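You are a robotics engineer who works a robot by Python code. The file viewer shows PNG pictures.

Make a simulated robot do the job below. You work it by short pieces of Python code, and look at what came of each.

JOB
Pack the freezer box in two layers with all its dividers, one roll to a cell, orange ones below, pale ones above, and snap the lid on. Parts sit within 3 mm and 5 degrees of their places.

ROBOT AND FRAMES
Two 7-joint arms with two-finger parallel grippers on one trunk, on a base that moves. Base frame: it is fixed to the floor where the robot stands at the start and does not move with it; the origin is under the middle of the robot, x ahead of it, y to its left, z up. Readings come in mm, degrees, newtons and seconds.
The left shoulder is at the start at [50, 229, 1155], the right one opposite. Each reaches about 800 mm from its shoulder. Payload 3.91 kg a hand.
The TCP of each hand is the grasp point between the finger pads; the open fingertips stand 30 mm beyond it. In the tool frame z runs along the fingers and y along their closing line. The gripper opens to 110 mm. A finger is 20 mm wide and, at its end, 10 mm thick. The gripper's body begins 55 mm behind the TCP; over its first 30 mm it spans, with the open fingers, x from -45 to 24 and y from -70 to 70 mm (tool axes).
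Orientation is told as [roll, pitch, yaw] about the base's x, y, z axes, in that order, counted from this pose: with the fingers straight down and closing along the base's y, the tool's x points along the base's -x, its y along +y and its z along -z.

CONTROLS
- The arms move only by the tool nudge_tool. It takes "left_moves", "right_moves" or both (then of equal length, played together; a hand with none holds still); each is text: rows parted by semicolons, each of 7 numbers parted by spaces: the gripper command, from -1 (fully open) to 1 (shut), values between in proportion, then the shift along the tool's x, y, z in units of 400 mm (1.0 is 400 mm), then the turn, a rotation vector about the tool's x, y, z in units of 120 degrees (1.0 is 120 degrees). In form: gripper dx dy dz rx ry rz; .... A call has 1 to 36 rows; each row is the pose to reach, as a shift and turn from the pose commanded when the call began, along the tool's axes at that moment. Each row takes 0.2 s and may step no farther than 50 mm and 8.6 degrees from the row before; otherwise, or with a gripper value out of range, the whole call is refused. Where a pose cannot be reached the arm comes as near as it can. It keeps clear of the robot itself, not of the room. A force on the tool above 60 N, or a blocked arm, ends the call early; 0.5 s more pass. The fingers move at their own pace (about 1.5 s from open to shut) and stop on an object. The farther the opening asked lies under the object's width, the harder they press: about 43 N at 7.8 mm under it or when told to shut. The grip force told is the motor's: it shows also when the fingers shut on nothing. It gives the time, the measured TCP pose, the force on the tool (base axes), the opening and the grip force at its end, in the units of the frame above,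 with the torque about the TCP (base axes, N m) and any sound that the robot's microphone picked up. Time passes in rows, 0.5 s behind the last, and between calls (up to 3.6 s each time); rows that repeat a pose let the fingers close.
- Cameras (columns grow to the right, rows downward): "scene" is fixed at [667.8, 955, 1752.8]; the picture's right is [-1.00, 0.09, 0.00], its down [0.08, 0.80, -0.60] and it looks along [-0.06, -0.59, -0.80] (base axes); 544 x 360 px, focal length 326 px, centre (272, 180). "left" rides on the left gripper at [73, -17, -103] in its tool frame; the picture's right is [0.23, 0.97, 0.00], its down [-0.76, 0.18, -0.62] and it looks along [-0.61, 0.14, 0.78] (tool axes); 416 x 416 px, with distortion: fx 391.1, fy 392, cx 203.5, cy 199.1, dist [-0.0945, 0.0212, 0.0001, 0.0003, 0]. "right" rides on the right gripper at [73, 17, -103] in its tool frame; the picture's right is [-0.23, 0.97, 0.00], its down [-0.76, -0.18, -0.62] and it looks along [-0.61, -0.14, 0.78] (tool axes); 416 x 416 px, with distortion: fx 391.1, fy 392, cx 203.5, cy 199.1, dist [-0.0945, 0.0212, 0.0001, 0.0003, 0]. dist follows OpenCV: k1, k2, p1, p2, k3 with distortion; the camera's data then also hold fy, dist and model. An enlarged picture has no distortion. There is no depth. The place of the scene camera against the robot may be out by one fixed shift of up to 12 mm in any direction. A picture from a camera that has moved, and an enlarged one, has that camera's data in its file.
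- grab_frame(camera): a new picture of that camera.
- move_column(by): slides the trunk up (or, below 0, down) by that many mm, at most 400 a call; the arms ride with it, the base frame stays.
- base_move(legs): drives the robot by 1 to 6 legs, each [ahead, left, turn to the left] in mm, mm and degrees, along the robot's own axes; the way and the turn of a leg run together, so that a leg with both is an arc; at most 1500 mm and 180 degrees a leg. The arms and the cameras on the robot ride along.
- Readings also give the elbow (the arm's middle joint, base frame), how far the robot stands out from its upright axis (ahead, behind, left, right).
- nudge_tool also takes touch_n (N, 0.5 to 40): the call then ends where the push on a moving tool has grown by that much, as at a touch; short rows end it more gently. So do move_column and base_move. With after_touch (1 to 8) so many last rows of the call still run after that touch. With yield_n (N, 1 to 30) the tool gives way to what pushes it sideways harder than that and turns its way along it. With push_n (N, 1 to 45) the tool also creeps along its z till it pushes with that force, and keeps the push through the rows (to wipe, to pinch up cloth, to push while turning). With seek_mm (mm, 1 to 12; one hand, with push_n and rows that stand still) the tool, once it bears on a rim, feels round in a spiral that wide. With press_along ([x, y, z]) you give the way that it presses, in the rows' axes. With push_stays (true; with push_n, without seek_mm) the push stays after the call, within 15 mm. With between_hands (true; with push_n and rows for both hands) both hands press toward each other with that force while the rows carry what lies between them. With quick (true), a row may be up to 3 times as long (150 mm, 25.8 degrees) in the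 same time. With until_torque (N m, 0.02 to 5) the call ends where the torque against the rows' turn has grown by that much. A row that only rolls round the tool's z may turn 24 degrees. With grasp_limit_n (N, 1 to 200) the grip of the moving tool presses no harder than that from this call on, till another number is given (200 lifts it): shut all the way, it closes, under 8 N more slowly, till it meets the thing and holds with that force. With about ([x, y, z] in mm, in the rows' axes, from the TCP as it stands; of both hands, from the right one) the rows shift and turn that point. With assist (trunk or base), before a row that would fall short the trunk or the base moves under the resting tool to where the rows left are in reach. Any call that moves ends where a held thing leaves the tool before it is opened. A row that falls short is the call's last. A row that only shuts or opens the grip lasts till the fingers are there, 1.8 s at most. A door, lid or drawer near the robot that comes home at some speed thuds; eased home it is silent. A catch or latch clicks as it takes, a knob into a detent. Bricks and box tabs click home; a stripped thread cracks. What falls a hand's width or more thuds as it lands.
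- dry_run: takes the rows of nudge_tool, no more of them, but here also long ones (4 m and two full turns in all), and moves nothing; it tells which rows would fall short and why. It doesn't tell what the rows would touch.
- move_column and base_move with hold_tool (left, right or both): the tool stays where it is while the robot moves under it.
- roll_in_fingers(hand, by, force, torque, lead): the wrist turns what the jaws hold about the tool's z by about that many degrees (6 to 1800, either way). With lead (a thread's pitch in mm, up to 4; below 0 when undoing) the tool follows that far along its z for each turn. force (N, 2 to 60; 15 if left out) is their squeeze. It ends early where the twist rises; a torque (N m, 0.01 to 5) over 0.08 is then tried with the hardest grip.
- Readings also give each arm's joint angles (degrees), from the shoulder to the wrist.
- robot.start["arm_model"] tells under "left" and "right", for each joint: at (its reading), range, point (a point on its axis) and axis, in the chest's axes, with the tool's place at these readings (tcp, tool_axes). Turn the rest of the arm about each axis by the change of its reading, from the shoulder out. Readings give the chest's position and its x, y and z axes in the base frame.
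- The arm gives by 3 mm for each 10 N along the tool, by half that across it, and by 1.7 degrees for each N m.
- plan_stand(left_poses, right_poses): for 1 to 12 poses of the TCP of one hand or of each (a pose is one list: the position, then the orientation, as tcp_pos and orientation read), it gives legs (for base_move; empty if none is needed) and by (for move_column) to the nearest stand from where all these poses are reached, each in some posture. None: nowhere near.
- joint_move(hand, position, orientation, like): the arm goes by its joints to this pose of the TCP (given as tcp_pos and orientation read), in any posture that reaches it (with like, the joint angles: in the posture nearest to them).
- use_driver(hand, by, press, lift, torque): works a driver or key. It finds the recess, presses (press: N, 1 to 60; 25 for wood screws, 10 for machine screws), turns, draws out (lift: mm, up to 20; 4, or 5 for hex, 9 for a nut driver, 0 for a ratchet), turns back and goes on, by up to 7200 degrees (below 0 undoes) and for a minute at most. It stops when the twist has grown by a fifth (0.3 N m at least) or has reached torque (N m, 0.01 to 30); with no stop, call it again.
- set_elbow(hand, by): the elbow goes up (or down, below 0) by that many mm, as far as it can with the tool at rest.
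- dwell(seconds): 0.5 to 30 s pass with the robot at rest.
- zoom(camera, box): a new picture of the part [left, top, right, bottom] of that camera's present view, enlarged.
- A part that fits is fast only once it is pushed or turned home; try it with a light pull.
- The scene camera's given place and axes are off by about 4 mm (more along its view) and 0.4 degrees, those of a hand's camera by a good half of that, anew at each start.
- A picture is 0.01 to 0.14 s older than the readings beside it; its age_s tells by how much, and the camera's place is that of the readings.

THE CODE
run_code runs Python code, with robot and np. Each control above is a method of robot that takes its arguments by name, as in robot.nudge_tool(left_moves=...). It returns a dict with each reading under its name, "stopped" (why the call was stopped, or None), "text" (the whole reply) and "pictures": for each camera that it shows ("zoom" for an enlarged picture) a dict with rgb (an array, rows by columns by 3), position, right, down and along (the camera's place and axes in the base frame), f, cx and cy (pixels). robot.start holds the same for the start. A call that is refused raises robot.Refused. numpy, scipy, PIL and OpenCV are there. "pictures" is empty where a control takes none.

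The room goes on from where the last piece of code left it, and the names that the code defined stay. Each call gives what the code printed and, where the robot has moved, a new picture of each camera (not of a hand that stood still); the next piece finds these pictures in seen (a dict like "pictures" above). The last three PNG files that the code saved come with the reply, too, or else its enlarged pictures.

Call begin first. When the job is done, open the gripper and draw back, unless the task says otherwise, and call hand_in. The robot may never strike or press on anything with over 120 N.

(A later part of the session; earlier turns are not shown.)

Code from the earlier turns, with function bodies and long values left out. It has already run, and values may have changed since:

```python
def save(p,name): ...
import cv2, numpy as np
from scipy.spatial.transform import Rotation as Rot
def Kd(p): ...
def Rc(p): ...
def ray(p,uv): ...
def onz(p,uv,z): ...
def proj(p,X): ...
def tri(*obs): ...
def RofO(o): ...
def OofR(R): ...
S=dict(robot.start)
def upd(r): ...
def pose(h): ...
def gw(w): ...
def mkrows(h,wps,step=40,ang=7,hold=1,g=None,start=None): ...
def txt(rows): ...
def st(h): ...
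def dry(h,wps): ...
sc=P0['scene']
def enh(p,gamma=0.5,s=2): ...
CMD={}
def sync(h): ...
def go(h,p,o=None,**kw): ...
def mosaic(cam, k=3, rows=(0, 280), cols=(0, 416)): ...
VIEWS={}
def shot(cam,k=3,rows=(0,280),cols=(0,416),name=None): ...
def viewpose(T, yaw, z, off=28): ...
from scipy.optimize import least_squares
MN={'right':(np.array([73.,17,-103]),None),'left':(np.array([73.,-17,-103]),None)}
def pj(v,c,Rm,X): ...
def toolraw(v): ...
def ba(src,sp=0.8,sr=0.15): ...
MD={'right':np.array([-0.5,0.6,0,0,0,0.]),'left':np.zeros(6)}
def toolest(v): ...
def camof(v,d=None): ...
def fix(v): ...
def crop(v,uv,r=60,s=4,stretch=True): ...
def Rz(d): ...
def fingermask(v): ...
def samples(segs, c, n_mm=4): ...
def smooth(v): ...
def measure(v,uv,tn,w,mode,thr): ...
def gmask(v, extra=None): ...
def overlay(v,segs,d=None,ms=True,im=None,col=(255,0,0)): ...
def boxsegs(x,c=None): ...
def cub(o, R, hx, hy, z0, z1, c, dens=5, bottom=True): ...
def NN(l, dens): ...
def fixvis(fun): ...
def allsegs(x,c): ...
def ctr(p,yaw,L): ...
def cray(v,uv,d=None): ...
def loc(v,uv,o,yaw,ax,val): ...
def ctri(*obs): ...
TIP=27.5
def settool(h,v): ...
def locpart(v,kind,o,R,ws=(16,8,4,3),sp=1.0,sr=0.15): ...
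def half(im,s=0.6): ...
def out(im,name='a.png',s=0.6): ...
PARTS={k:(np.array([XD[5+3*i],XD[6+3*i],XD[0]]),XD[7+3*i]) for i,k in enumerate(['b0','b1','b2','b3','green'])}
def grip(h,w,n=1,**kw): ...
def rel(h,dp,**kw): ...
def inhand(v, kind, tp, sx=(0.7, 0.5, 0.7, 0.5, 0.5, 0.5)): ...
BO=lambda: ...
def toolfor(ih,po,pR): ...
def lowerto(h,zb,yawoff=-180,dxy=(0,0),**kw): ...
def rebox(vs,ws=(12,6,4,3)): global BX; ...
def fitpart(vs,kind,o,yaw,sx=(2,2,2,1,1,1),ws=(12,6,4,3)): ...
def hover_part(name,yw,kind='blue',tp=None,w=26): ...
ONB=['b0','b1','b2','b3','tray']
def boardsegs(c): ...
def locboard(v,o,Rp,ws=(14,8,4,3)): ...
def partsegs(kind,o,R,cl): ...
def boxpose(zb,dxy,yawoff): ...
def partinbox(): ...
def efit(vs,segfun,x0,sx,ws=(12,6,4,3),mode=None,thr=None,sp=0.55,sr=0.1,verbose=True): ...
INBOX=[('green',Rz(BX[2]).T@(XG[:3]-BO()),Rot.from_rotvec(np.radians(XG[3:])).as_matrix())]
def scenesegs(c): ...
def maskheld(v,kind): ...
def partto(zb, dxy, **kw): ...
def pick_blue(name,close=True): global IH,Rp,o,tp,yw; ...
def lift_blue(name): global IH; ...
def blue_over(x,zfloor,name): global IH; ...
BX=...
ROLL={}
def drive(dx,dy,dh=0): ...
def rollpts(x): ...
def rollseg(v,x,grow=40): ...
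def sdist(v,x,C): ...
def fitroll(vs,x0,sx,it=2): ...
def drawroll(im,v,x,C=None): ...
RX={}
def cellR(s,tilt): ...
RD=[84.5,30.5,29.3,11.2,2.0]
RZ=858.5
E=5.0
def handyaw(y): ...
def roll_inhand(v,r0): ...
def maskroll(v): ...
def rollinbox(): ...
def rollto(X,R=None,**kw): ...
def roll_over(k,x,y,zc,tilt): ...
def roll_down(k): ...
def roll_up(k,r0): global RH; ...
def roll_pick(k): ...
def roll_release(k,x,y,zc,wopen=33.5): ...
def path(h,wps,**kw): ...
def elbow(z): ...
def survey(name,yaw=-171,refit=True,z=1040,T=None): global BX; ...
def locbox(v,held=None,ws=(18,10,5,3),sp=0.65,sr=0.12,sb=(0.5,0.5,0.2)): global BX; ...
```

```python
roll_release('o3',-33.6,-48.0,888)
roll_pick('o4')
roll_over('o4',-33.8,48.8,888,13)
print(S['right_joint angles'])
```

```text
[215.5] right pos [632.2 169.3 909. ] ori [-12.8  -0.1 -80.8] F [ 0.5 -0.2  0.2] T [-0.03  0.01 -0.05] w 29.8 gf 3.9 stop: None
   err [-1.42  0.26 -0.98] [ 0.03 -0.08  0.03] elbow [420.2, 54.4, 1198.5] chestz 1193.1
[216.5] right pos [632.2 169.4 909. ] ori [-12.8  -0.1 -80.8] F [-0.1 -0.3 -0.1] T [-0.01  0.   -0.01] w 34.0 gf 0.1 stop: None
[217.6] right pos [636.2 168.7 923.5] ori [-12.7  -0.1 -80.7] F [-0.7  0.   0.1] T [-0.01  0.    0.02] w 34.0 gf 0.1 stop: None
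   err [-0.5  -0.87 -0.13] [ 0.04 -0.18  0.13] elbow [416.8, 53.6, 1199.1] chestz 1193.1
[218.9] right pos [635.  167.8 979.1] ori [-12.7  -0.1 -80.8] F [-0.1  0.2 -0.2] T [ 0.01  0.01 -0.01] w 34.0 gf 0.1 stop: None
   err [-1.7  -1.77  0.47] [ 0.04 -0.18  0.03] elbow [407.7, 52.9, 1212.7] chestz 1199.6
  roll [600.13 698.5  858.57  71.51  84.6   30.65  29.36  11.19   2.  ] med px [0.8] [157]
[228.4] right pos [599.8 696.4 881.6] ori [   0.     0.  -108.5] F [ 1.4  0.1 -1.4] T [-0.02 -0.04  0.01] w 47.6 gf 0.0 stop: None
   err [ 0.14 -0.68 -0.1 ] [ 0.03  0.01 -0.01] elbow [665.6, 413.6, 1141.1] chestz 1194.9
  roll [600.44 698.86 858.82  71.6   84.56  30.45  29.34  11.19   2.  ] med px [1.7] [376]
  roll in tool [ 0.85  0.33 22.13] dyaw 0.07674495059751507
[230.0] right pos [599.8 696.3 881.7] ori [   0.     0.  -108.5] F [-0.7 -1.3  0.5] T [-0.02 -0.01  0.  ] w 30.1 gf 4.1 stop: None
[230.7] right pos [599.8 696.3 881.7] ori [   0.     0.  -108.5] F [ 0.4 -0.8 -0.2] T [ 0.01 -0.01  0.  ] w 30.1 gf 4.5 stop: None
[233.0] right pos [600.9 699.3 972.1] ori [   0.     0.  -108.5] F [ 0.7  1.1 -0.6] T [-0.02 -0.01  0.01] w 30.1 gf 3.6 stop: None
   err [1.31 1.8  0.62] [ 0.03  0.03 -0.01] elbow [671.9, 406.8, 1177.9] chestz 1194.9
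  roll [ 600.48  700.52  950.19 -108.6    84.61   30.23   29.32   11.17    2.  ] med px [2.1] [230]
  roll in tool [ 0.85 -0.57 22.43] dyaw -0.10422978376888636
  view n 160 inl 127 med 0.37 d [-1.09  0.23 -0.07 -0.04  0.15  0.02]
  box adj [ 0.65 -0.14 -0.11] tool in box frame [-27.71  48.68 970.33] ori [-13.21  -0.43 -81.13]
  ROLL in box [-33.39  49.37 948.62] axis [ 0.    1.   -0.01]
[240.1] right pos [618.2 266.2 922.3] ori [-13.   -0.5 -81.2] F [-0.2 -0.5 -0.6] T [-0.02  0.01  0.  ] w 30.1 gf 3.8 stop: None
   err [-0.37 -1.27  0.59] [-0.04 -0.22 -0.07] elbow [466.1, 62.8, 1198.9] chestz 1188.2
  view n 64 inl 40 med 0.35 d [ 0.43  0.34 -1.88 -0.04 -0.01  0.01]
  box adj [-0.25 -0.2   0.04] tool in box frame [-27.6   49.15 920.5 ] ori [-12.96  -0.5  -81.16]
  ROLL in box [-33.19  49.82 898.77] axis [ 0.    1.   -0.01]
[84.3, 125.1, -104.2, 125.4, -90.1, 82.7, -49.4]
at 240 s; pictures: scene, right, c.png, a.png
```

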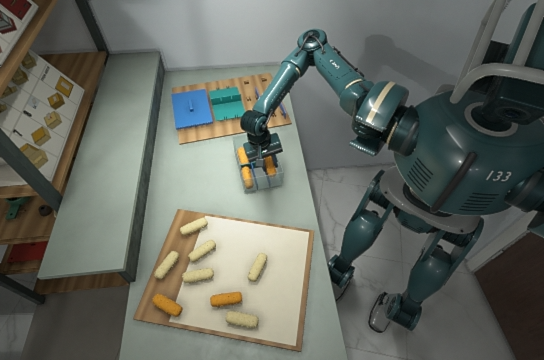

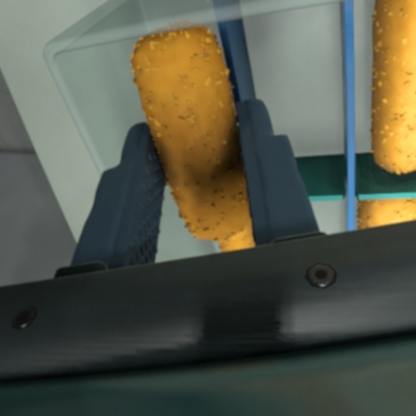

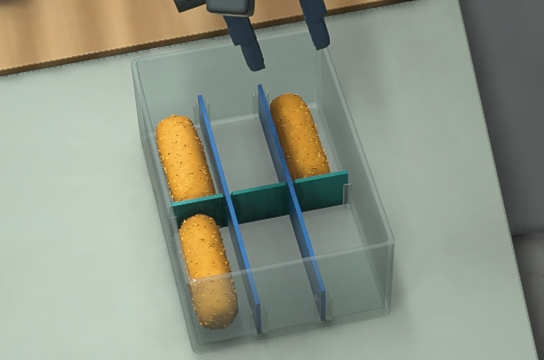

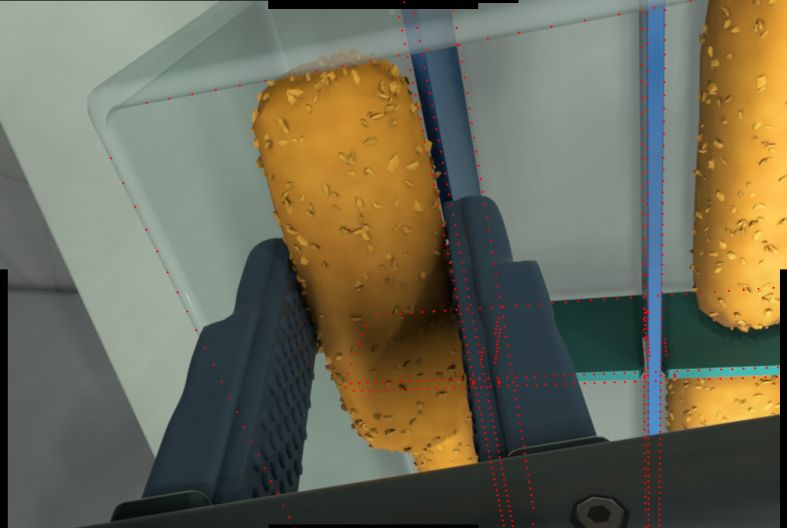

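```python
roll_release('o4',-33.8,49.0,887.5)
roll_pick('o5')
roll_over('o5',0.6,-48.2,884,0)
print(S['right_joint angles'])
```

```text
[241.7] right pos [619.1 265.9 913.3] ori [-13.   -0.4 -81.2] F [-0.6  0.8  0.2] T [ 0.03  0.   -0.02] w 30.1 gf 4.0 stop: None
   err [ 0.94 -1.55  4.07] [ 0.1   0.05 -0.04] elbow [469.4, 63.9, 1197.7] chestz 1188.2
[242.7] right pos [619.  265.6 913.2] ori [-12.8   0.  -81. ] F [-1.  -1.1  0.3] T [ 0.01  0.01 -0.01] w 33.8 gf 0.4 stop: None
[244.0] right pos [620.4 265.5 927.7] ori [-12.8   0.  -81. ] F [ 0.8 -0.3 -0.2] T [ 0.02 -0.03 -0.02] w 33.8 gf 0.1 stop: None
   err [-0.85 -2.55  4.82] [ 0.52 -0.08  0.16] elbow [465.3, 63.5, 1201.7] chestz 1188.2
[245.5] right pos [622.  265.9 980.9] ori [-12.8  -0.1 -81. ] F [-0.2 -0.5  0.8] T [-0.02  0.01 -0.01] w 33.8 gf 0.0 stop: None
   err [ 0.75 -2.15  3.02] [ 0.43 -0.1   0.16] elbow [451.8, 61.7, 1205.0] chestz 1195.0
  roll [766.09 677.01 858.51   2.81  84.54  30.38  29.33  11.2    2.  ] med px [0.6] [154]
[253.8] right pos [766.6 678.4 899.8] ori [0.  0.  2.9] F [ 0.9 -0.8  0. ] T [ 0.   -0.02  0.02] w 48.0 gf 0.0 stop: stopped in row 5 (right hand): the force on the tool changed by as much as was asked; the commanded pose now lies on the row's line, as far along as the tool got
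   err [-0.99  1.32 18.1 ] [0.   0.   0.07] elbow [669.7, 398.3, 1147.6] chestz 1195.2
  roll [764.89 676.39 859.33   2.95  84.71  30.26  29.4   11.18   2.  ] med px [1.6] [368]
  roll in tool [ 2.04 -2.37 40.21] dyaw 0.08435230389324033
Traceback (most recent call last):
  File "code57", line 3, in <module>
    roll_pick('o5')
    ~~~~~~~~~^^^^^^
  File "code50", line 30, in roll_pick
    assert not S['stopped'] and abs(r[1])<4 and 19<r[2]<24.5 and abs(r[0]-1.5)<4,r
           ^^^^^^^^^^^^^^^^^^^^^^^^^^^^^^^^^^^^^^^^^^^^^^^^^^^^^^^^^^^^^^^^^^^^^
AssertionError: [ 2.04 -2.37 40.21]
at 254 s; pictures: scene, right, c.png, a.png
```

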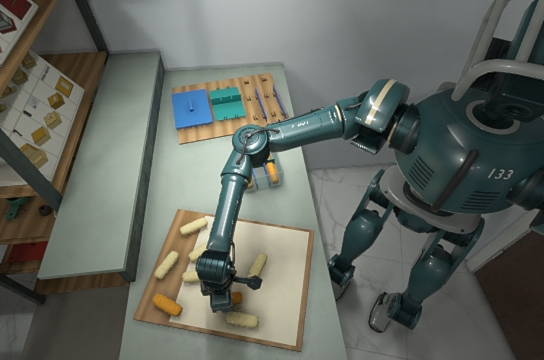

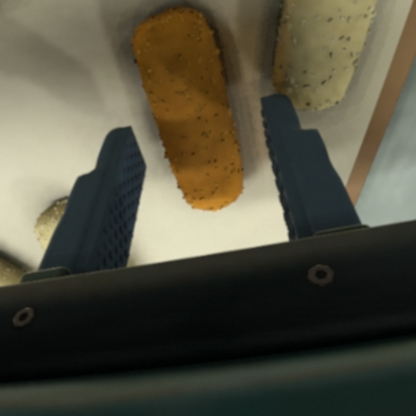

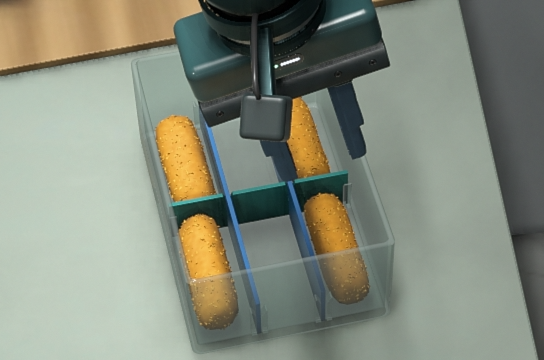

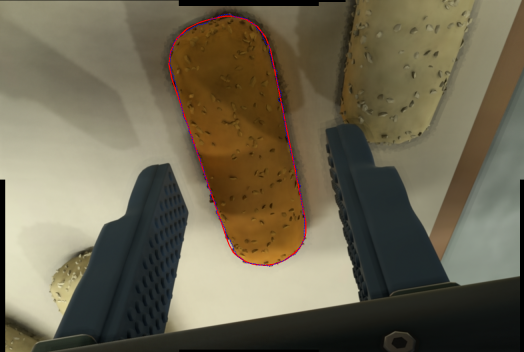

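```python
v=VIEWS['o5_g'];c,y=ROLL['p6']
x6,Cs=fitroll([v],[c[0]+2,c[1],RZ,y-3]+RD,[5,5,.3,5,.3,.3,.3,.1,.01]);RX['p6']=x6
x5,Cs=fitroll([v],RX['o5'],[3,3,.3,3,.3,.3,.3,.1,.01],it=1)
CMD['right']=toolest(v)
Q=(rollpts(x6)-x5[:3])@Rz(x5[3]);m=Q[:,0]>-12;print('nearest y of p6 beside the finger',Q[m,1].min(),Q[Q[:,0]>-7,1].min())
def roll_regrab(k,x,w=38,dy=0,dx=0):
    yw=OofR(CMD['right'][1])[2];Rp=Rz(yw);g=np.array([x[0],x[1],RZ-E+TIP+0.7])+Rp@[1.5+dx,dy+0.5,0]
    go('right',g+[0,0,32],None,step=5,hold=3,w=w,alpha=0,quiet=True)
    go('right',g,None,step=5,hold=2,touch_n=3,alpha=0)
    v=shot('right',name=k+'_g');x,Cs=fitroll([v],[x[0],x[1],RZ,x[3]]+RD,[3,3,1,3,.3,.3,.3,.1,.01],it=1)
    p,R=toolest(v);r=R.T@(x[:3]-p);print('  roll in tool',r,'dyaw',(x[3]-OofR(R)[2]+90)%180-90)
    im=v['rgb'].copy();drawroll(im,v,x,Cs[0][1]);out(im,s=0.4)
    return r
rel('right',(0,0,10),step=5,hold=0,alpha=0,quiet=True)
r5=roll_regrab('o5',x5,w=38,dy=-1,dx=2)
```

```text
roll [724.82 731.59 858.54 165.15  84.5   30.64  29.35  11.21   2.  ] med px [1.8] [173]
  roll [765.21 676.31 858.71   2.95  84.87  30.42  29.49  11.16   2.  ] med px [1.6] [368]
nearest y of p6 beside the finger 32.67282773526045 33.23305246674543
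[258.3] right pos [767.6 675.2 881.1] ori [0.1 0.  3. ] F [-0.2 -0.1 -0.3] T [ 0.   -0.01  0.01] w 38.9 gf 0.0 stop: None
   err [-1.13 -0.79 -0.6 ] [ 0.1  -0.    0.14] elbow [670.0, 399.4, 1140.8] chestz 1195.3
  roll [765.41 678.21 859.04   3.13  84.61  30.35  29.36  11.2    2.  ] med px [1.7] [387]
  roll in tool [ 2.26  2.21 21.5 ] dyaw 0.21051849713221316
at 258 s; pictures: scene, right, a.png
```

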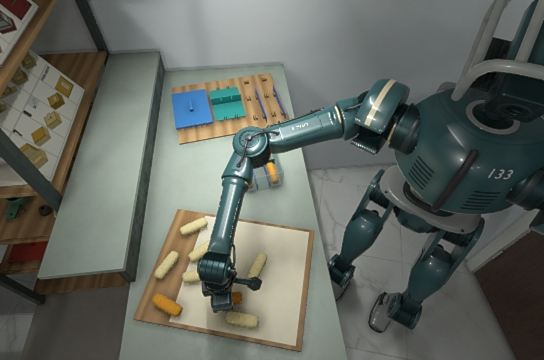

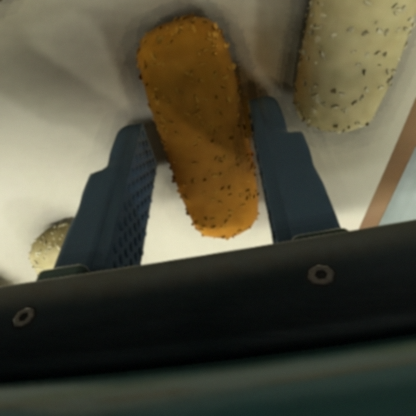

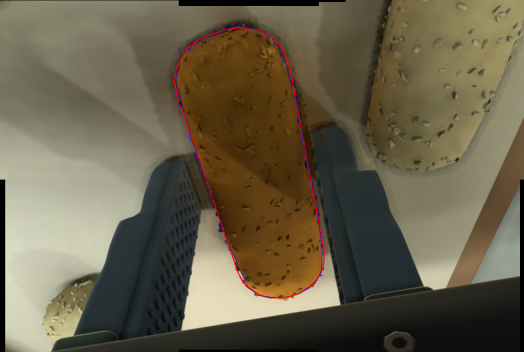

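```python
roll_up('o5',r5)
roll_over('o5',0.6,-48.2,884,0)
print(S['right_joint angles'])
```

```text
[259.9] right pos [767.5 675.2 881.6] ori [0.1 0.  3. ] F [-0.8  0.1  0.8] T [-0.01  0.    0.02] w 29.3 gf 4.8 stop: None
[260.6] right pos [767.5 675.2 881.6] ori [0.1 0.  3. ] F [ 0.1  0.1 -0.4] T [ 0.01  0.   -0.01] w 29.4 gf 5.2 stop: None
[262.6] right pos [767.9 674.3 973.1] ori [0.1 0.  3. ] F [ 0.7  0.3 -0.7] T [-0.01  0.04 -0.03] w 29.4 gf 5.5 stop: None
   err [-0.39 -1.43  1.52] [ 0.08 -0.    0.11] elbow [672.6, 390.1, 1176.2] chestz 1195.3
  roll [765.9  674.33 950.37   2.8   84.69  29.94  29.33  11.16   2.  ] med px [2.1] [224]
  roll in tool [ 2.04 -0.53 22.14] dyaw -0.20460907659575867
  view n 81 inl 55 med 0.47 d [-0.34 -0.45 -1.45 -0.05 -0.06  0.  ]
  box adj [0.2  0.27 0.03] tool in box frame [  1.99 -50.66 970.43] ori [ -0.02   0.06 -81.04]
  ROLL in box [  1.45 -48.6  948.29] axis [0. 1. 0.]
[271.5] right pos [661.3 175.1 920.5] ori [ -0.1   0.1 -81. ] F [ 0.3 -0.6 -0.1] T [-0.03 -0.04  0.04] w 29.4 gf 5.4 stop: None
   err [-1.5   0.17  2.36] [0.03 0.08 0.04] elbow [400.0, 50.2, 1186.7] chestz 1195.4
  view n 99 inl 77 med 0.4 d [-0.35 -0.42  0.64 -0.03  0.02  0.02]
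  box adj [ 0.21  0.25 -0.02] tool in box frame [  0.1  -50.18 919.93] ori [ -0.03   0.1  -81.02]
  ROLL in box [ -0.44 -48.1  897.79] axis [0. 1. 0.]
[90.1, 137.7, -106.6, 115.7, -97.4, 75.1, -69.9]
at 272 s; pictures: scene, right, a.png
```

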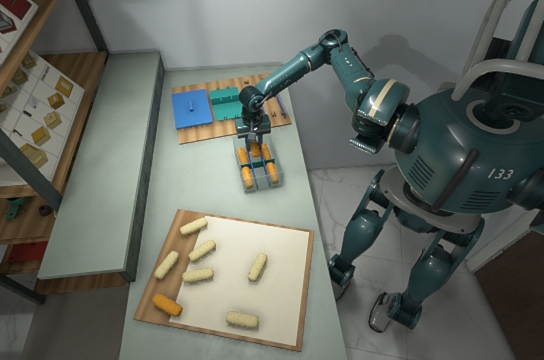

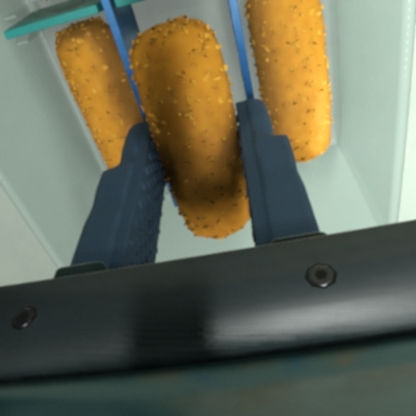

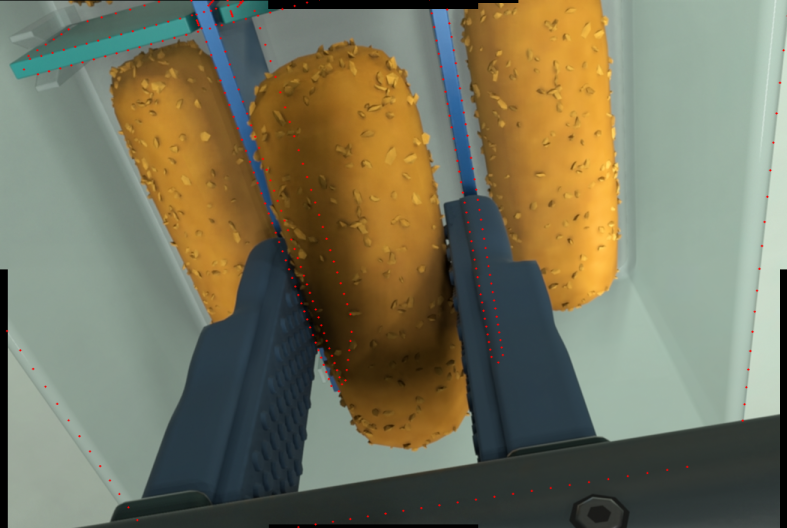

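```python
roll_release('o5',0.6,-48.0,884)
go('right',(690,260,1020),(0,0,-70),hold=0,quiet=True)
go('right',(780,420,1020),(0,0,-45),hold=0,quiet=True)
drive(0,250)
roll_pick('o6')
print(S['right_joint angles'])
```

```text
[273.5] right pos [661.9 173.9 907.9] ori [ -0.1   0.1 -81. ] F [-0.8  0.   0.7] T [0.   0.01 0.02] w 29.4 gf 5.4 stop: stopped in row 7 (right hand): the force on the tool changed by as much as was asked; the commanded pose now lies on the row's line, as far along as the tool got
   err [-1.07 -1.46  1.76] [-0.01  0.07  0.03] elbow [403.2, 52.6, 1184.7] chestz 1195.2
[274.4] right pos [661.9 173.8 907.9] ori [ -0.1   0.1 -81. ] F [-0.5  0.2 -0.2] T [ 0.02 -0.02  0.  ] w 33.5 gf 0.1 stop: None
[275.6] right pos [660.9 175.5 922.4] ori [ -0.1   0.1 -81. ] F [-0.7  0.2  0.2] T [-0.04  0.   -0.02] w 33.5 gf 0.0 stop: None
   err [-1.03  1.62  0.5 ] [0. 0. 0.] elbow [400.6, 49.3, 1189.7] chestz 1195.2
[277.2] right pos [661.5 175.6 977.1] ori [ -0.1   0.1 -81. ] F [-0.4 -0.2 -0.2] T [ 0.03 -0.02  0.01] w 33.5 gf 0.0 stop: None
   err [-0.43  1.72  0.2 ] [0. 0. 0.] elbow [388.8, 49.2, 1201.6] chestz 1192.9
base [158.9, 716.2, 50.2] stop None
[282.2] right pos [ 782.   674.3 1018.8] ori [  0.3  -0.1 -44.8] F [ 0.8 -0.9 -1.3] T [-0.01 -0.01 -0.01] w 33.5 gf 0.0 stop: None
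  roll [919.2  679.71 858.64 147.63  84.72  30.86  29.4   11.18   2.  ] med px [1.5] [162]
[288.1] right pos [919.6 676.2 882.4] ori [  0.   -0.2 -32.6] F [ 1.  -0.1  0.4] T [-0.04  0.01 -0.04] w 47.8 gf 0.1 stop: None
   err [-0.87 -2.7   0.7 ] [-0.09 -0.11 -0.2 ] elbow [665.2, 531.5, 1144.7] chestz 1194.1
  roll [919.03 679.21 859.3  147.81  84.69  30.29  29.35  11.18   2.  ] med px [2.5] [401]
  roll in tool [ 2.49  0.48 23.53] dyaw 0.3704435503945547
[289.7] right pos [919.5 676.3 882.4] ori [  0.   -0.2 -32.6] F [ 0.9 -0.9 -0.5] T [ 0.02 -0.03 -0.02] w 29.9 gf 4.5 stop: None
[290.4] right pos [919.5 676.3 882.4] ori [  0.   -0.2 -32.6] F [ 0.2 -0.2 -0.5] T [-0.03  0.03 -0.03] w 29.9 gf 4.8 stop: None
[293.1] right pos [920.4 679.3 972.1] ori [  0.   -0.2 -32.6] F [ 0.4 -0.3  0.1] T [0.03 0.   0.02] w 29.9 gf 4.0 stop: None
   err [-0.08  0.58  0.22] [-0.06 -0.07 -0.16] elbow [664.6, 516.6, 1176.3] chestz 1194.1
  roll [918.24 680.66 948.29 -32.37  84.67  30.16  29.29  11.16   2.  ] med px [2.3] [253]
  roll in tool [ 2.36 -0.15 23.49] dyaw 0.20607925600893395
[78.3, 70.9, -79.3, 57.2, -93.2, 87.5, -111.3]
at 293 s; pictures: scene, right, left, c.png, a.png
```

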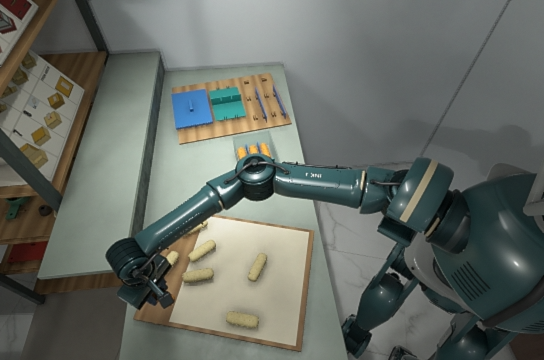

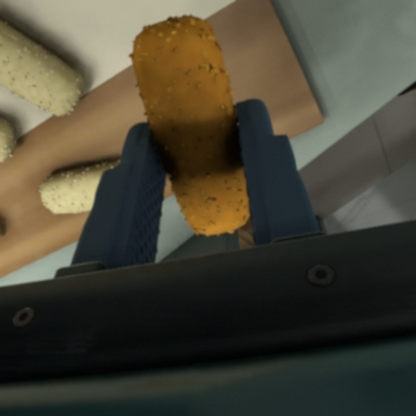

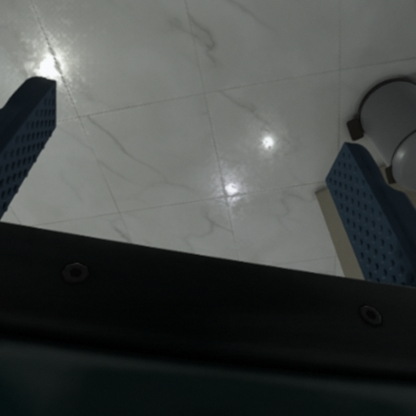

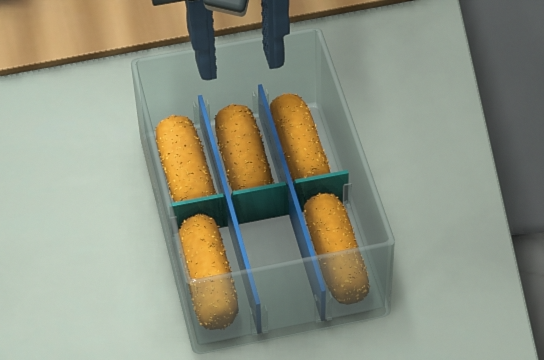

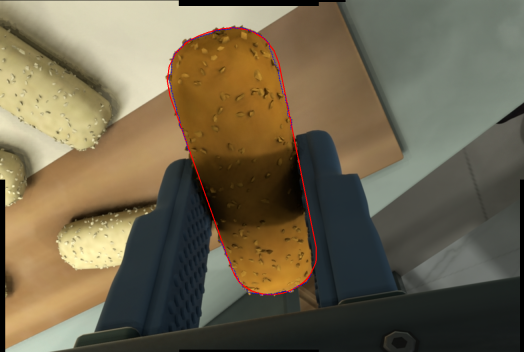

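```python
go('right',(790,700,1005),(0,0,-55),hold=0,step=25,quiet=True)
drive(0,-200);drive(0,-200)
v=shot('right',name='o6_l2');RH,im=roll_inhand(v,RH)
roll_over('o6',0.6,48.8,884,0)
print(S['right_joint angles'])
```

```text
base [164.9, 519.3, 50.1] stop None
[296.9] right pos [ 792.2  498.6 1004.4] ori [  0.   -0.3 -54.7] F [ 0.4 -0.6 -0.4] T [-0.03 -0.01 -0.01] w 29.9 gf 4.4 stop: None
base [163.8, 319.5, 49.9] stop None
[299.0] right pos [ 791.8  297.3 1005.2] ori [  0.   -0.3 -54.8] F [-1.   0.5 -0.4] T [-0.03 -0.02  0.02] w 29.9 gf 4.6 stop: None
  roll [790.24 299.91 981.77 -54.71  84.63  30.24  29.26  11.17   2.  ] med px [2.2] [256]
  roll in tool [ 2.5  -0.27 23.73] dyaw 0.08530122815281516
  view n 103 inl 58 med 0.77 d [-0.59 -0.03 -1.96 -0.11 -0.03 -0.06]
  box adj [0.35 0.02 0.12] tool in box frame [  2.25  46.39 970.36] ori [ -0.21  -0.32 -81.04]
  ROLL in box [  1.9   48.76 946.62] axis [ 0.    1.   -0.01]
[304.6] right pos [644.6 270.2 924.3] ori [ -0.2  -0.2 -81. ] F [-0.3 -0.9  0.1] T [0.04 0.   0.03] w 29.9 gf 4.4 stop: None
   err [-3.32 -0.46  4.55] [0.12 0.01 0.04] elbow [591.5, -10.3, 1211.0] chestz 1196.9
  view n 81 inl 63 med 0.33 d [ 0.52 -0.09  0.04  0.04 -0.04  0.04]
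  box adj [-0.31  0.05 -0.07] tool in box frame [ -0.64  47.38 924.07] ori [ -0.22  -0.17 -80.98]
  ROLL in box [ -1.    49.81 900.33] axis [ 0.  1. -0.]
[65.0, 99.0, -85.6, 130.3, -100.3, 72.4, -16.1]
at 305 s; pictures: scene, right, left, a.png
```

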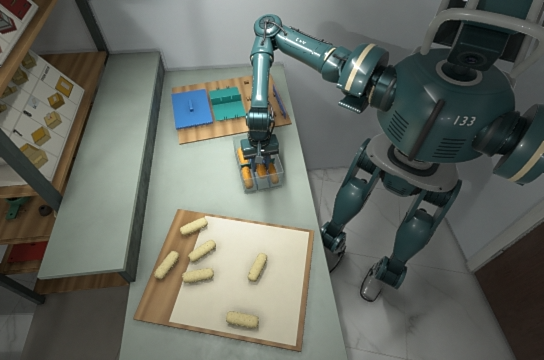

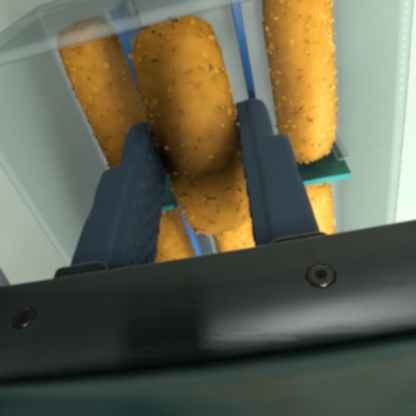

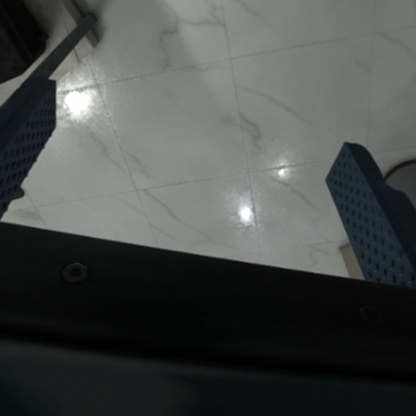

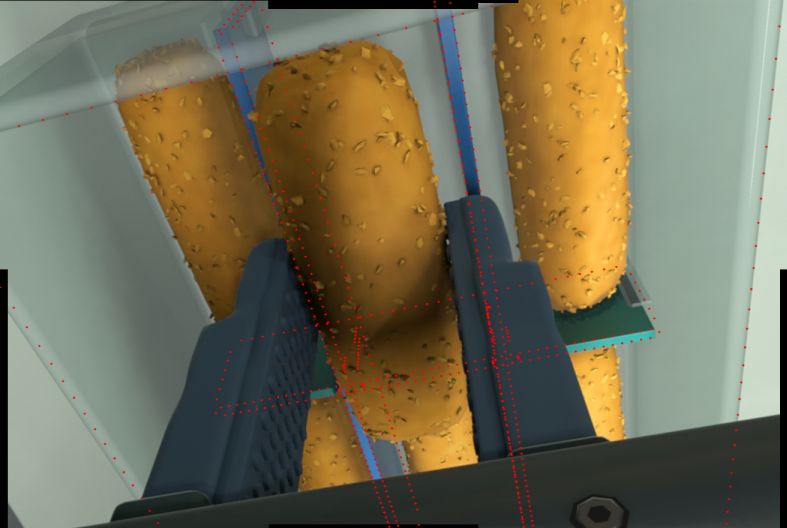

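```python
roll_release('o6',0.6,49.0,883.5)
go('right',(690,400,1040),(0,0,-120),hold=0,quiet=True)
drive(-3,-240)
survey('s2',yaw=-171)
out(VIEWS['s2']['rgb'],'b.png',s=0.6)
survey('s3',yaw=-81,z=1060,T=BO()+[0,8,865])
```

```text
[306.8] right pos [648.3 269.5 908.1] ori [ -0.2  -0.2 -81. ] F [ 0.1 -0.6 -0.1] T [0.03 0.   0.01] w 29.9 gf 4.5 stop: stopped in row 8 (right hand): the force on the tool changed by as much as was asked; the commanded pose now lies on the row's line, as far along as the tool got
   err [ 0.65 -1.35  0.86] [-0.03 -0.02 -0.02] elbow [597.1, -4.4, 1205.2] chestz 1196.9
[307.7] right pos [648.3 269.5 908.2] ori [ -0.2  -0.2 -81. ] F [-0.1 -0.7  0.8] T [-0.02  0.    0.02] w 33.7 gf 0.0 stop: None
[309.0] right pos [647.8 270.1 921.4] ori [ -0.2  -0.2 -80.9] F [0.6 0.  0.5] T [0.01 0.01 0.01] w 33.7 gf 0.0 stop: None
   err [-0.54  0.54 -0.7 ] [ 0.  -0.   0.1] elbow [594.1, -9.4, 1208.7] chestz 1196.9
[310.3] right pos [647.4 268.3 977.7] ori [ -0.2  -0.2 -80.9] F [ 1.   0.  -0.2] T [-0.03  0.    0.03] w 33.7 gf 0.0 stop: None
   err [-0.94 -1.26  0.6 ] [ 0.  -0.   0.1] elbow [581.9, -18.9, 1216.3] chestz 1196.9
base [160.9, 72.2, 49.8] stop None
[314.2] right pos [ 685.8  158.6 1039.2] ori [  -0.3   -0.1 -119.8] F [-0.3 -0.1  0. ] T [ 0.04 -0.02  0.01] w 33.7 gf 0.0 stop: None
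  view n 114 inl 92 med 0.19 d [-0.    0.01  0.07 -0.02  0.1   0.  ]
box [654.04 224.51   8.98 915.08  65.26  97.66   1.93] moved [ 0.01 -0.2  -0.07 -0.02]
  view n 173 inl 153 med 0.16 d [ 0.  0. -0.  0. -0. -0.]
green [  0.34   0.49 843.21] [-0.08  0.04  0.1 ]
  view n 208 inl 194 med 0.16 d [-0. -0.  0.  0.  0. -0.]
blue [ 22.25   0.84 844.08] [0.08 0.03 0.05]
  view n 191 inl 172 med 0.24 d [ 0.  0. -0.  0. -0. -0.]
blue [-20.79   0.77 844.16] [0.34 0.03 0.08]
[77.1, 56.7, -67.2, 93.6, -96.7, 102.4, 75.7] [673.7, -53.5, 1169.7]
  view n 98 inl 86 med 0.13 d [ 0.02  0.01 -0.14 -0.01 -0.02  0.  ]
box [653.51 224.19   9.04 915.12  65.26  97.66   1.93] moved [-0.53 -0.32  0.06  0.04]
  view n 158 inl 136 med 0.23 d [-0. -0. -0. -0. -0. -0.]
green [  0.43   1.01 843.46] [0.03 0.02 0.02]
  view n 232 inl 214 med 0.26 d [ 0. -0.  0. -0.  0. -0.]
blue [ 22.28   1.5  843.82] [-0.35 -0.03 -0.01]
  view n 225 inl 209 med 0.13 d [ 0. -0.  0. -0. -0.  0.]
blue [-20.89   1.74 843.9 ] [-0.07 -0.04 -0.02]
[81.9, 42.5, -70.5, 94.3, -95.1, 104.1, 0.9] [669.9, 25.1, 1176.6]
at 319 s; pictures: scene, right, left, c.png, b.png, a.png
```

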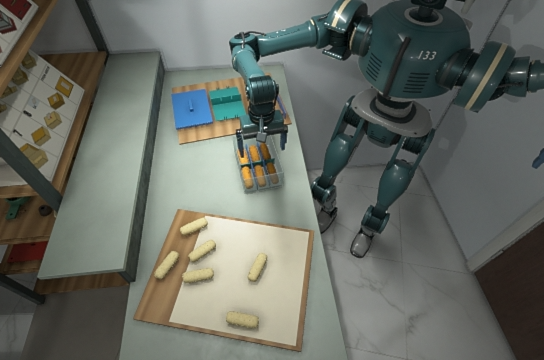

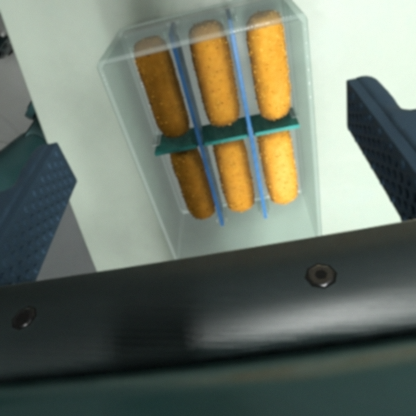

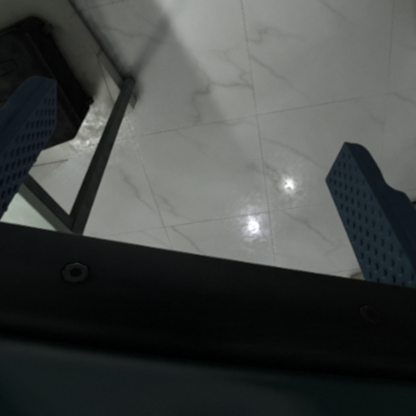

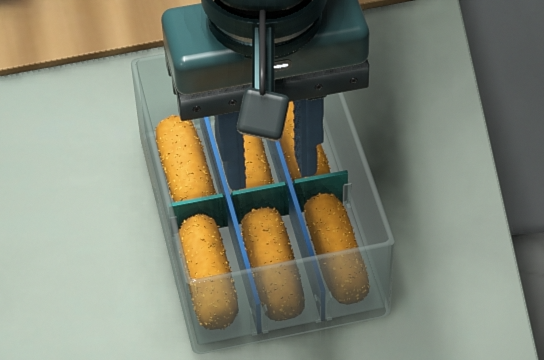

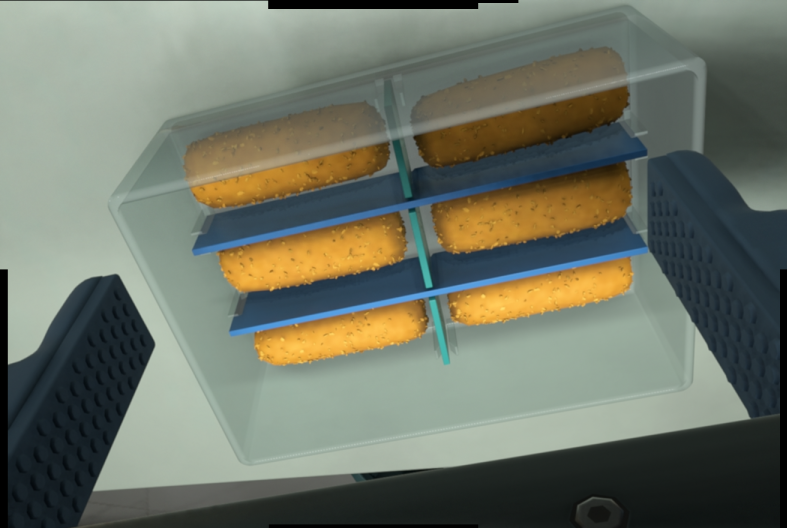

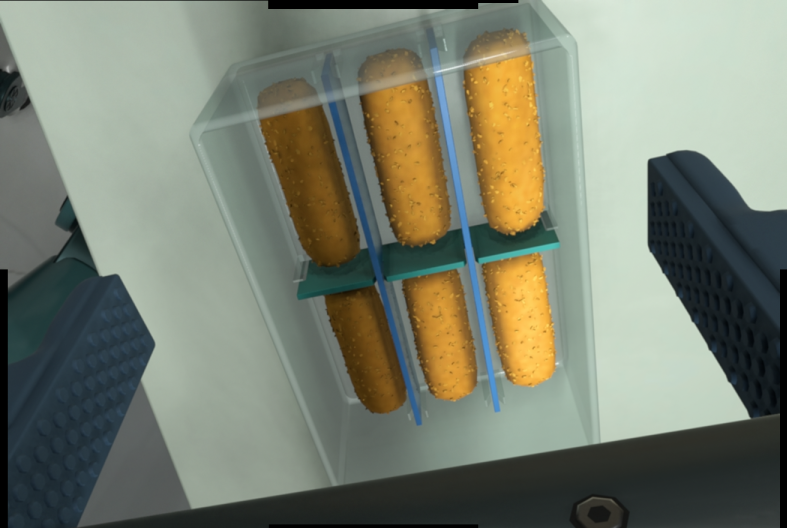

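```python
MN['scene']=(np.zeros(3),np.eye(3));MD['scene']=np.zeros(6)
SC=(np.array(sc['position'],float),Rc(sc))
def sshot(box,name=None):
    t=robot.zoom(camera='scene',box=box)['pictures']['zoom']
    v=dict(rgb=t['rgb'],f=t['f'],cx=t['cx']-.5,cy=t['cy']-.5,cam='scene',tool=SC,mask=np.zeros(t['rgb'].shape[:2],bool))
    if name: VIEWS[name]=v
    return v
TPT=np.array([1.5,0,33.05-20+TIP])
o,yw=PARTS['tray'];yw=yw-180;Rp=Rz(yw)
go('right',(720,60,1030),(0,0,-130),w=26,hold=0,quiet=True)
go('right',o+Rp@(TPT+[0,0,90]),(0,0,yw),hold=0,quiet=True)
go('right',o+Rp@(TPT+[0,0,40]),(0,0,yw),step=15,hold=2)
v=shot('right',name='t_h');im,tp=locboard(v,o,Rp)
go('right',o+Rp@(TPT+[0,0,30]),None,step=4,hold=0,quiet=True,alpha=0)
go('right',o+Rp@TPT,None,step=8,hold=2,touch_n=4,alpha=0)
v=shot('right',name='t_g');im,tp=locboard(v,o,Rp);out(im)
vs=sshot([213,131,309,195],'sc0')
uv=pj(vs,*camof(vs),[BO()+Rz(BX[2])@[a,b,0]+[0,0,915] for a,b in[(65,-97.5),(-65,-97.5),(-65,97.5),(65,97.5)]]);print(uv)
save(vs,'b.png')
```

```text
[325.1] right pos [ 758.4 -114.7  938.4] ori [   0.1   -0.2 -170.1] F [0.4 0.3 0.5] T [-0.02  0.01 -0.04] w 29.3 gf 0.0 stop: None
   err [1.43 1.18 0.68] [-0.13  0.18 -0.01] elbow [540.2, -289.9, 1235.1] chestz 1199.7
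  view n 188 inl 154 med 0.36 d [-0.06 -1.56 -0.32  0.11  0.12  0.06]
  tool in part frame [ 0.56  0.06 81.01] ori [  -0.08   -0.32 -170.02]
[327.9] right pos [ 756.1 -117.9  900.2] ori [   0.1   -0.2 -170.1] F [ 0.3 -0.4  0.2] T [-0.03 -0.02  0.01] w 26.5 gf 0.2 stop: None
   err [-0.87 -2.02  2.48] [-0.15 -0.15 -0.08] elbow [548.5, -283.0, 1229.8] chestz 1196.5
  view n 141 inl 107 med 0.41 d [ 0.17 -0.75 -1.24  0.02  0.04  0.01]
  tool in part frame [ 1.58  0.89 41.75] ori [   0.     -0.23 -170.08]
[[108.38  39.73]
 [309.11   2.97]
 [390.56 236.43]
 [169.62 281.5 ]]
at 328 s; pictures: scene, right, a.png, b.png
```

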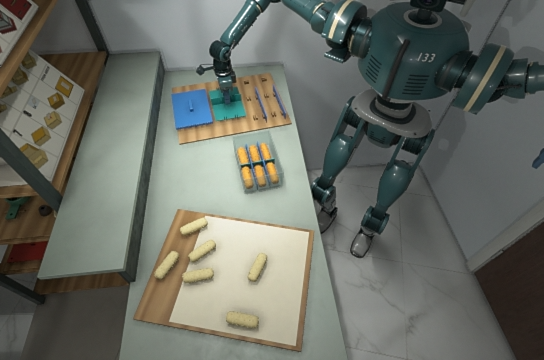

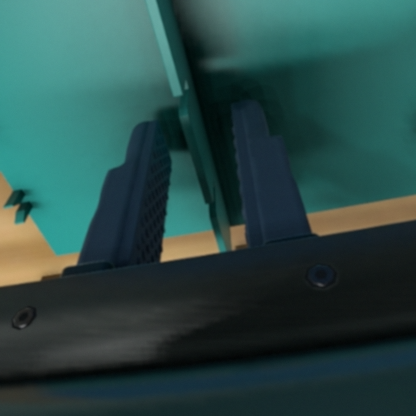

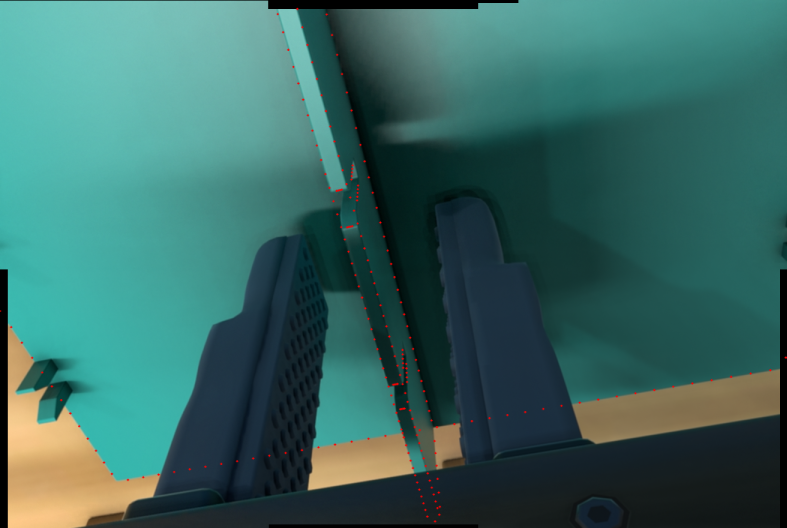

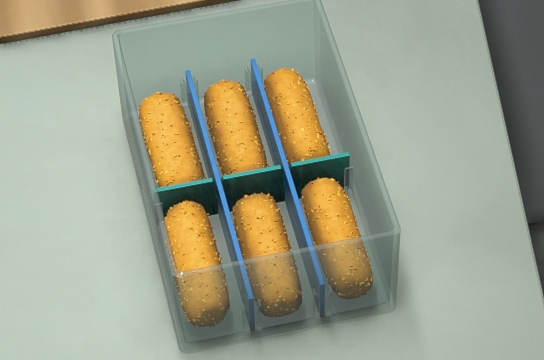

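```python
grip('right',0,n=1,grasp_limit_n=200);grip('right',0,n=3)
rel('right',(0,0,15),step=4,touch_n=8,alpha=0)
assert not S['stopped']
rel('right',(0,0,75),step=15,hold=3)
v=shot('right',name='t_l');IH,sg=inhand(v,'tray',[tp[0],0.5,tp[2]],sx=(.5,.5,.5,.5,.5,.5));out(overlay(v,sg))
ONB.remove('tray')
save(robot.zoom(camera='scene',box=[185,55,290,135])['pictures']['zoom'],'b.png')
```

```text
[329.4] right pos [ 756.5 -116.2  899.6] ori [   0.1   -0.3 -170.1] F [-1.4  0.  -0.1] T [ 0.05 -0.01  0.02] w 2.2 gf 43.5 stop: None
[330.0] right pos [ 756.5 -116.2  899.6] ori [   0.1   -0.2 -170.1] F [-0.3 -0.7  0. ] T [-0.03 -0.02 -0.01] w 2.2 gf 42.4 stop: None
[331.2] right pos [ 753.8 -115.8  913.8] ori [   0.1   -0.2 -170.1] F [ 0.2  0.  -0.6] T [0.   0.   0.02] w 2.2 gf 42.8 stop: None
   err [-3.24  0.97 -0.13] [-0.09 -0.04 -0.02] elbow [544.0, -284.0, 1231.8] chestz 1196.5
[332.9] right pos [ 754.2 -115.7  988.3] ori [   0.1   -0.3 -170.1] F [ 0.5 -1.  -1.6] T [0.   0.01 0.01] w 2.2 gf 43.2 stop: None
   err [-2.84  1.07 -0.63] [-0.11  0.06 -0.02] elbow [525.9, -300.9, 1240.4] chestz 1196.3
  view n 57 inl 46 med 0.41 d [-0.  0. -0. -0. -0. -0.]
  in hand: tcp in part [ 1.67  0.45 41.63] rot [-0.   -0.02  0.32]
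at 333 s; pictures: scene, right, a.png, b.png
```

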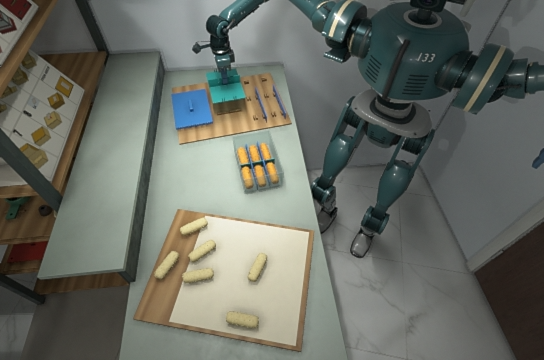

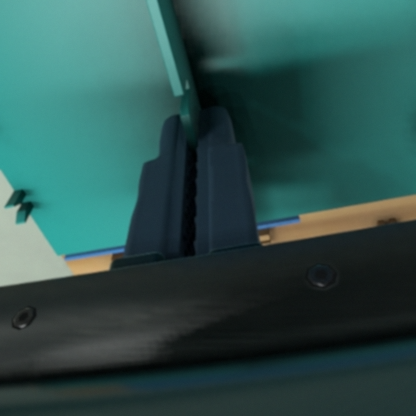

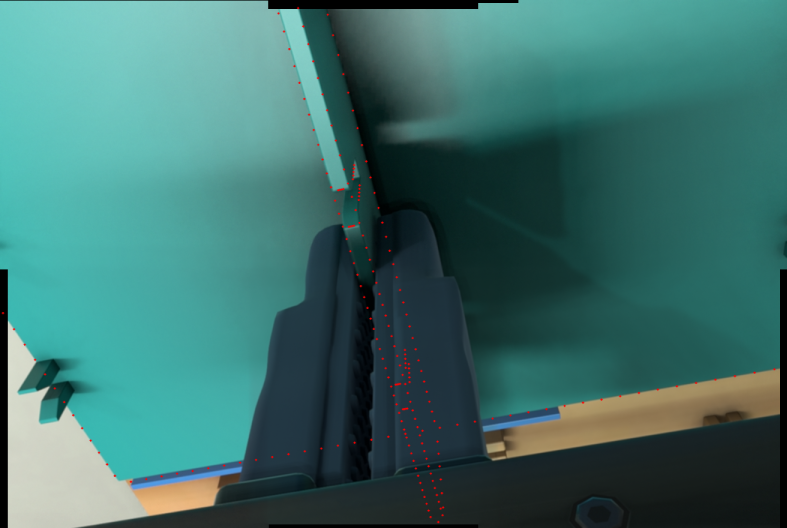

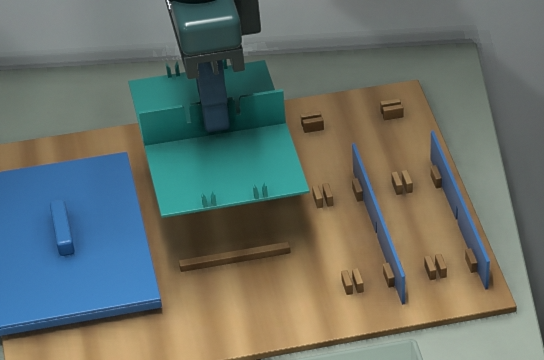

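```python
vs=sshot([213,127,309,197],'sc1')
ob=[(BO()+Rz(BX[2])@[a,b,0]+[0,0,915]) for a,b in[(65,-97.5),(-65,97.5),(65,97.5)]]
v0=VIEWS['sc0'];q=np.array([(113.5,32),(398,230),(175,274)])
def f(d):
    c,Rm=camof(v0,d);return np.r_[(pj(v0,c,Rm,ob)-q).ravel(),d[:3]/6,d[3:]/.4]
d=least_squares(f,np.zeros(6)).x;print(d)
SC=(SC[0]+d[:3],Rot.from_rotvec(np.radians(d[3:])).as_matrix()@SC[1]);vs['tool']=SC
sg=scenesegs(SC[0])
efit([vs],lambda x,c:sg,[0],[1],ws=(4,3,2),sp=5,sr=.4);d=vs['d']
SC=(SC[0]+d[:3],Rot.from_rotvec(np.radians(d[3:])).as_matrix()@SC[1]);vs['tool']=SC;vs['d']=np.zeros(6)
out(cv2.resize(overlay(vs,sg),None,fx=1.5,fy=1.5),'b.png',s=1)
p,R=boxpose(917+70,(0,0),-180)
path('right',[((730,-40,1030),None),(p,R)],step=25,hold=0)
p,R=boxpose(917+13,(0,0),-180);go('right',p,R,step=8,hold=3,touch_n=4)
vs=sshot([213,124,309,194],'sc2');save(vs,'c.png')
```

```text
[ 2.37 -1.5  -4.97  0.1  -0.01  0.11]
  view n 696 inl 624 med 0.18 d [ 0.34  5.02  0.67 -0.23  0.12  0.11]
[336.4] right pos [ 650.7  225.2 1028.1] ori [   0.1    0.4 -171.2] F [-0.7  0.6 -1.2] T [ 0.01 -0.01 -0.03] w 2.2 gf 43.0 stop: None
   err [-1.23  1.72 -0.53] [-0.04 -0.39  0.08] elbow [675.2, -69.1, 1160.0] chestz 1193.3
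[339.4] right pos [650.2 223.3 969.7] ori [   0.1    0.4 -171.1] F [-0.1  0.  -0.9] T [ 0.02 -0.01  0.  ] w 2.2 gf 43.1 stop: None
   err [-1.73 -0.18 -1.93] [-0.04 -0.39  0.18] elbow [668.9, -74.2, 1137.0] chestz 1193.3
at 339 s; pictures: scene, right, b.png, c.png
```

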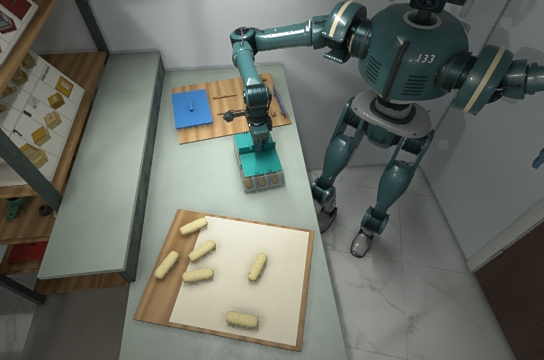

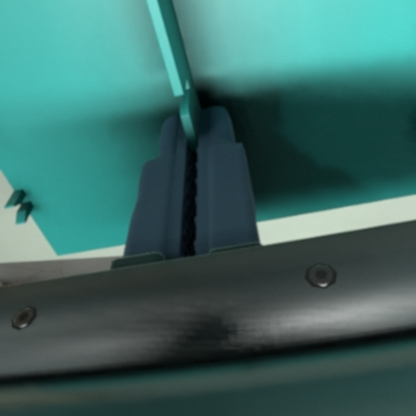

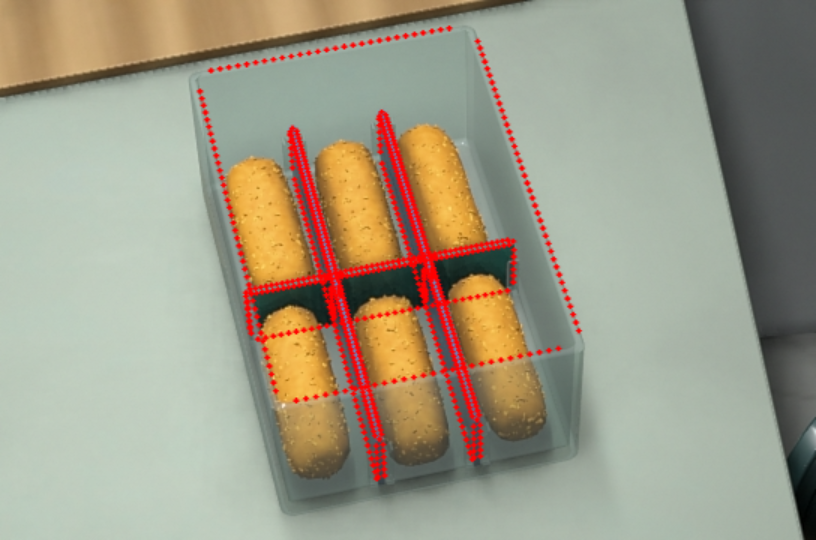

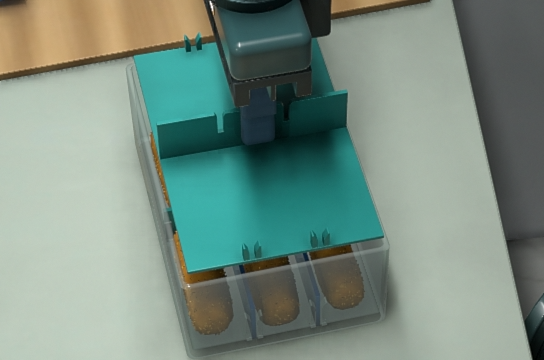

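```python
def toolnow(h='right'):
    t=robot.grab_frame(camera=h)['pictures'][h]
    return toolest(dict(meas=pose(h),raw=t,cam=h))
def locscene(segf,name,box=[213,124,309,194],sp=0.6,sr=0.12,ws=(4,3,2)):
    vs=sshot(box,name);p,R=toolnow();c=SC[0]
    o0,R0_=p+R@IH[0],R@IH[1];cl=R0_.T@(c-o0)
    def T(x): return p+x[:3],Rot.from_rotvec(np.radians(x[3:])).as_matrix()@R
    def fun(x,c=None):
        pp,RR=T(x);return segf(pp+RR@IH[0],RR@IH[1],cl)
    x=efit([vs],fun,np.zeros(6),[sp]*3+[sr]*3,ws=ws,sp=1e-3,sr=1e-4)
    CMD['right']=(p,R);print(' by readings:',end='');partinbox()
    CMD['right']=T(x);print(' with scene:',end='');po,e=partinbox()
    im=cv2.resize(vs['rgb'],None,fx=2,fy=2,interpolation=cv2.INTER_CUBIC);P,D,I=samples(fun(x),c)
    for u in pj(vs,*camof(vs),P): cv2.circle(im,(int((u[0]+.25)*16),int((u[1]+.25)*16)),8,(255,0,0),-1,cv2.LINE_AA,3)
    out(im,'c.png',s=0.75);return po,e
trayf=lambda o,R,cl:partsegs('tray',o,R,cl)
locscene(trayf,'sc2')
```

```text
view n 242 inl 202 med 0.47 d [ 0. -0. -0. -0. -0.  0.]
 by readings:  PART in box [ -0.86   1.42 928.6 ] rpy [   0.08    0.36 -179.84]
 with scene:  PART in box [ -1.07   1.76 928.68] rpy [   0.19    0.42 -179.97]
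at 339 s; pictures: c.png
```

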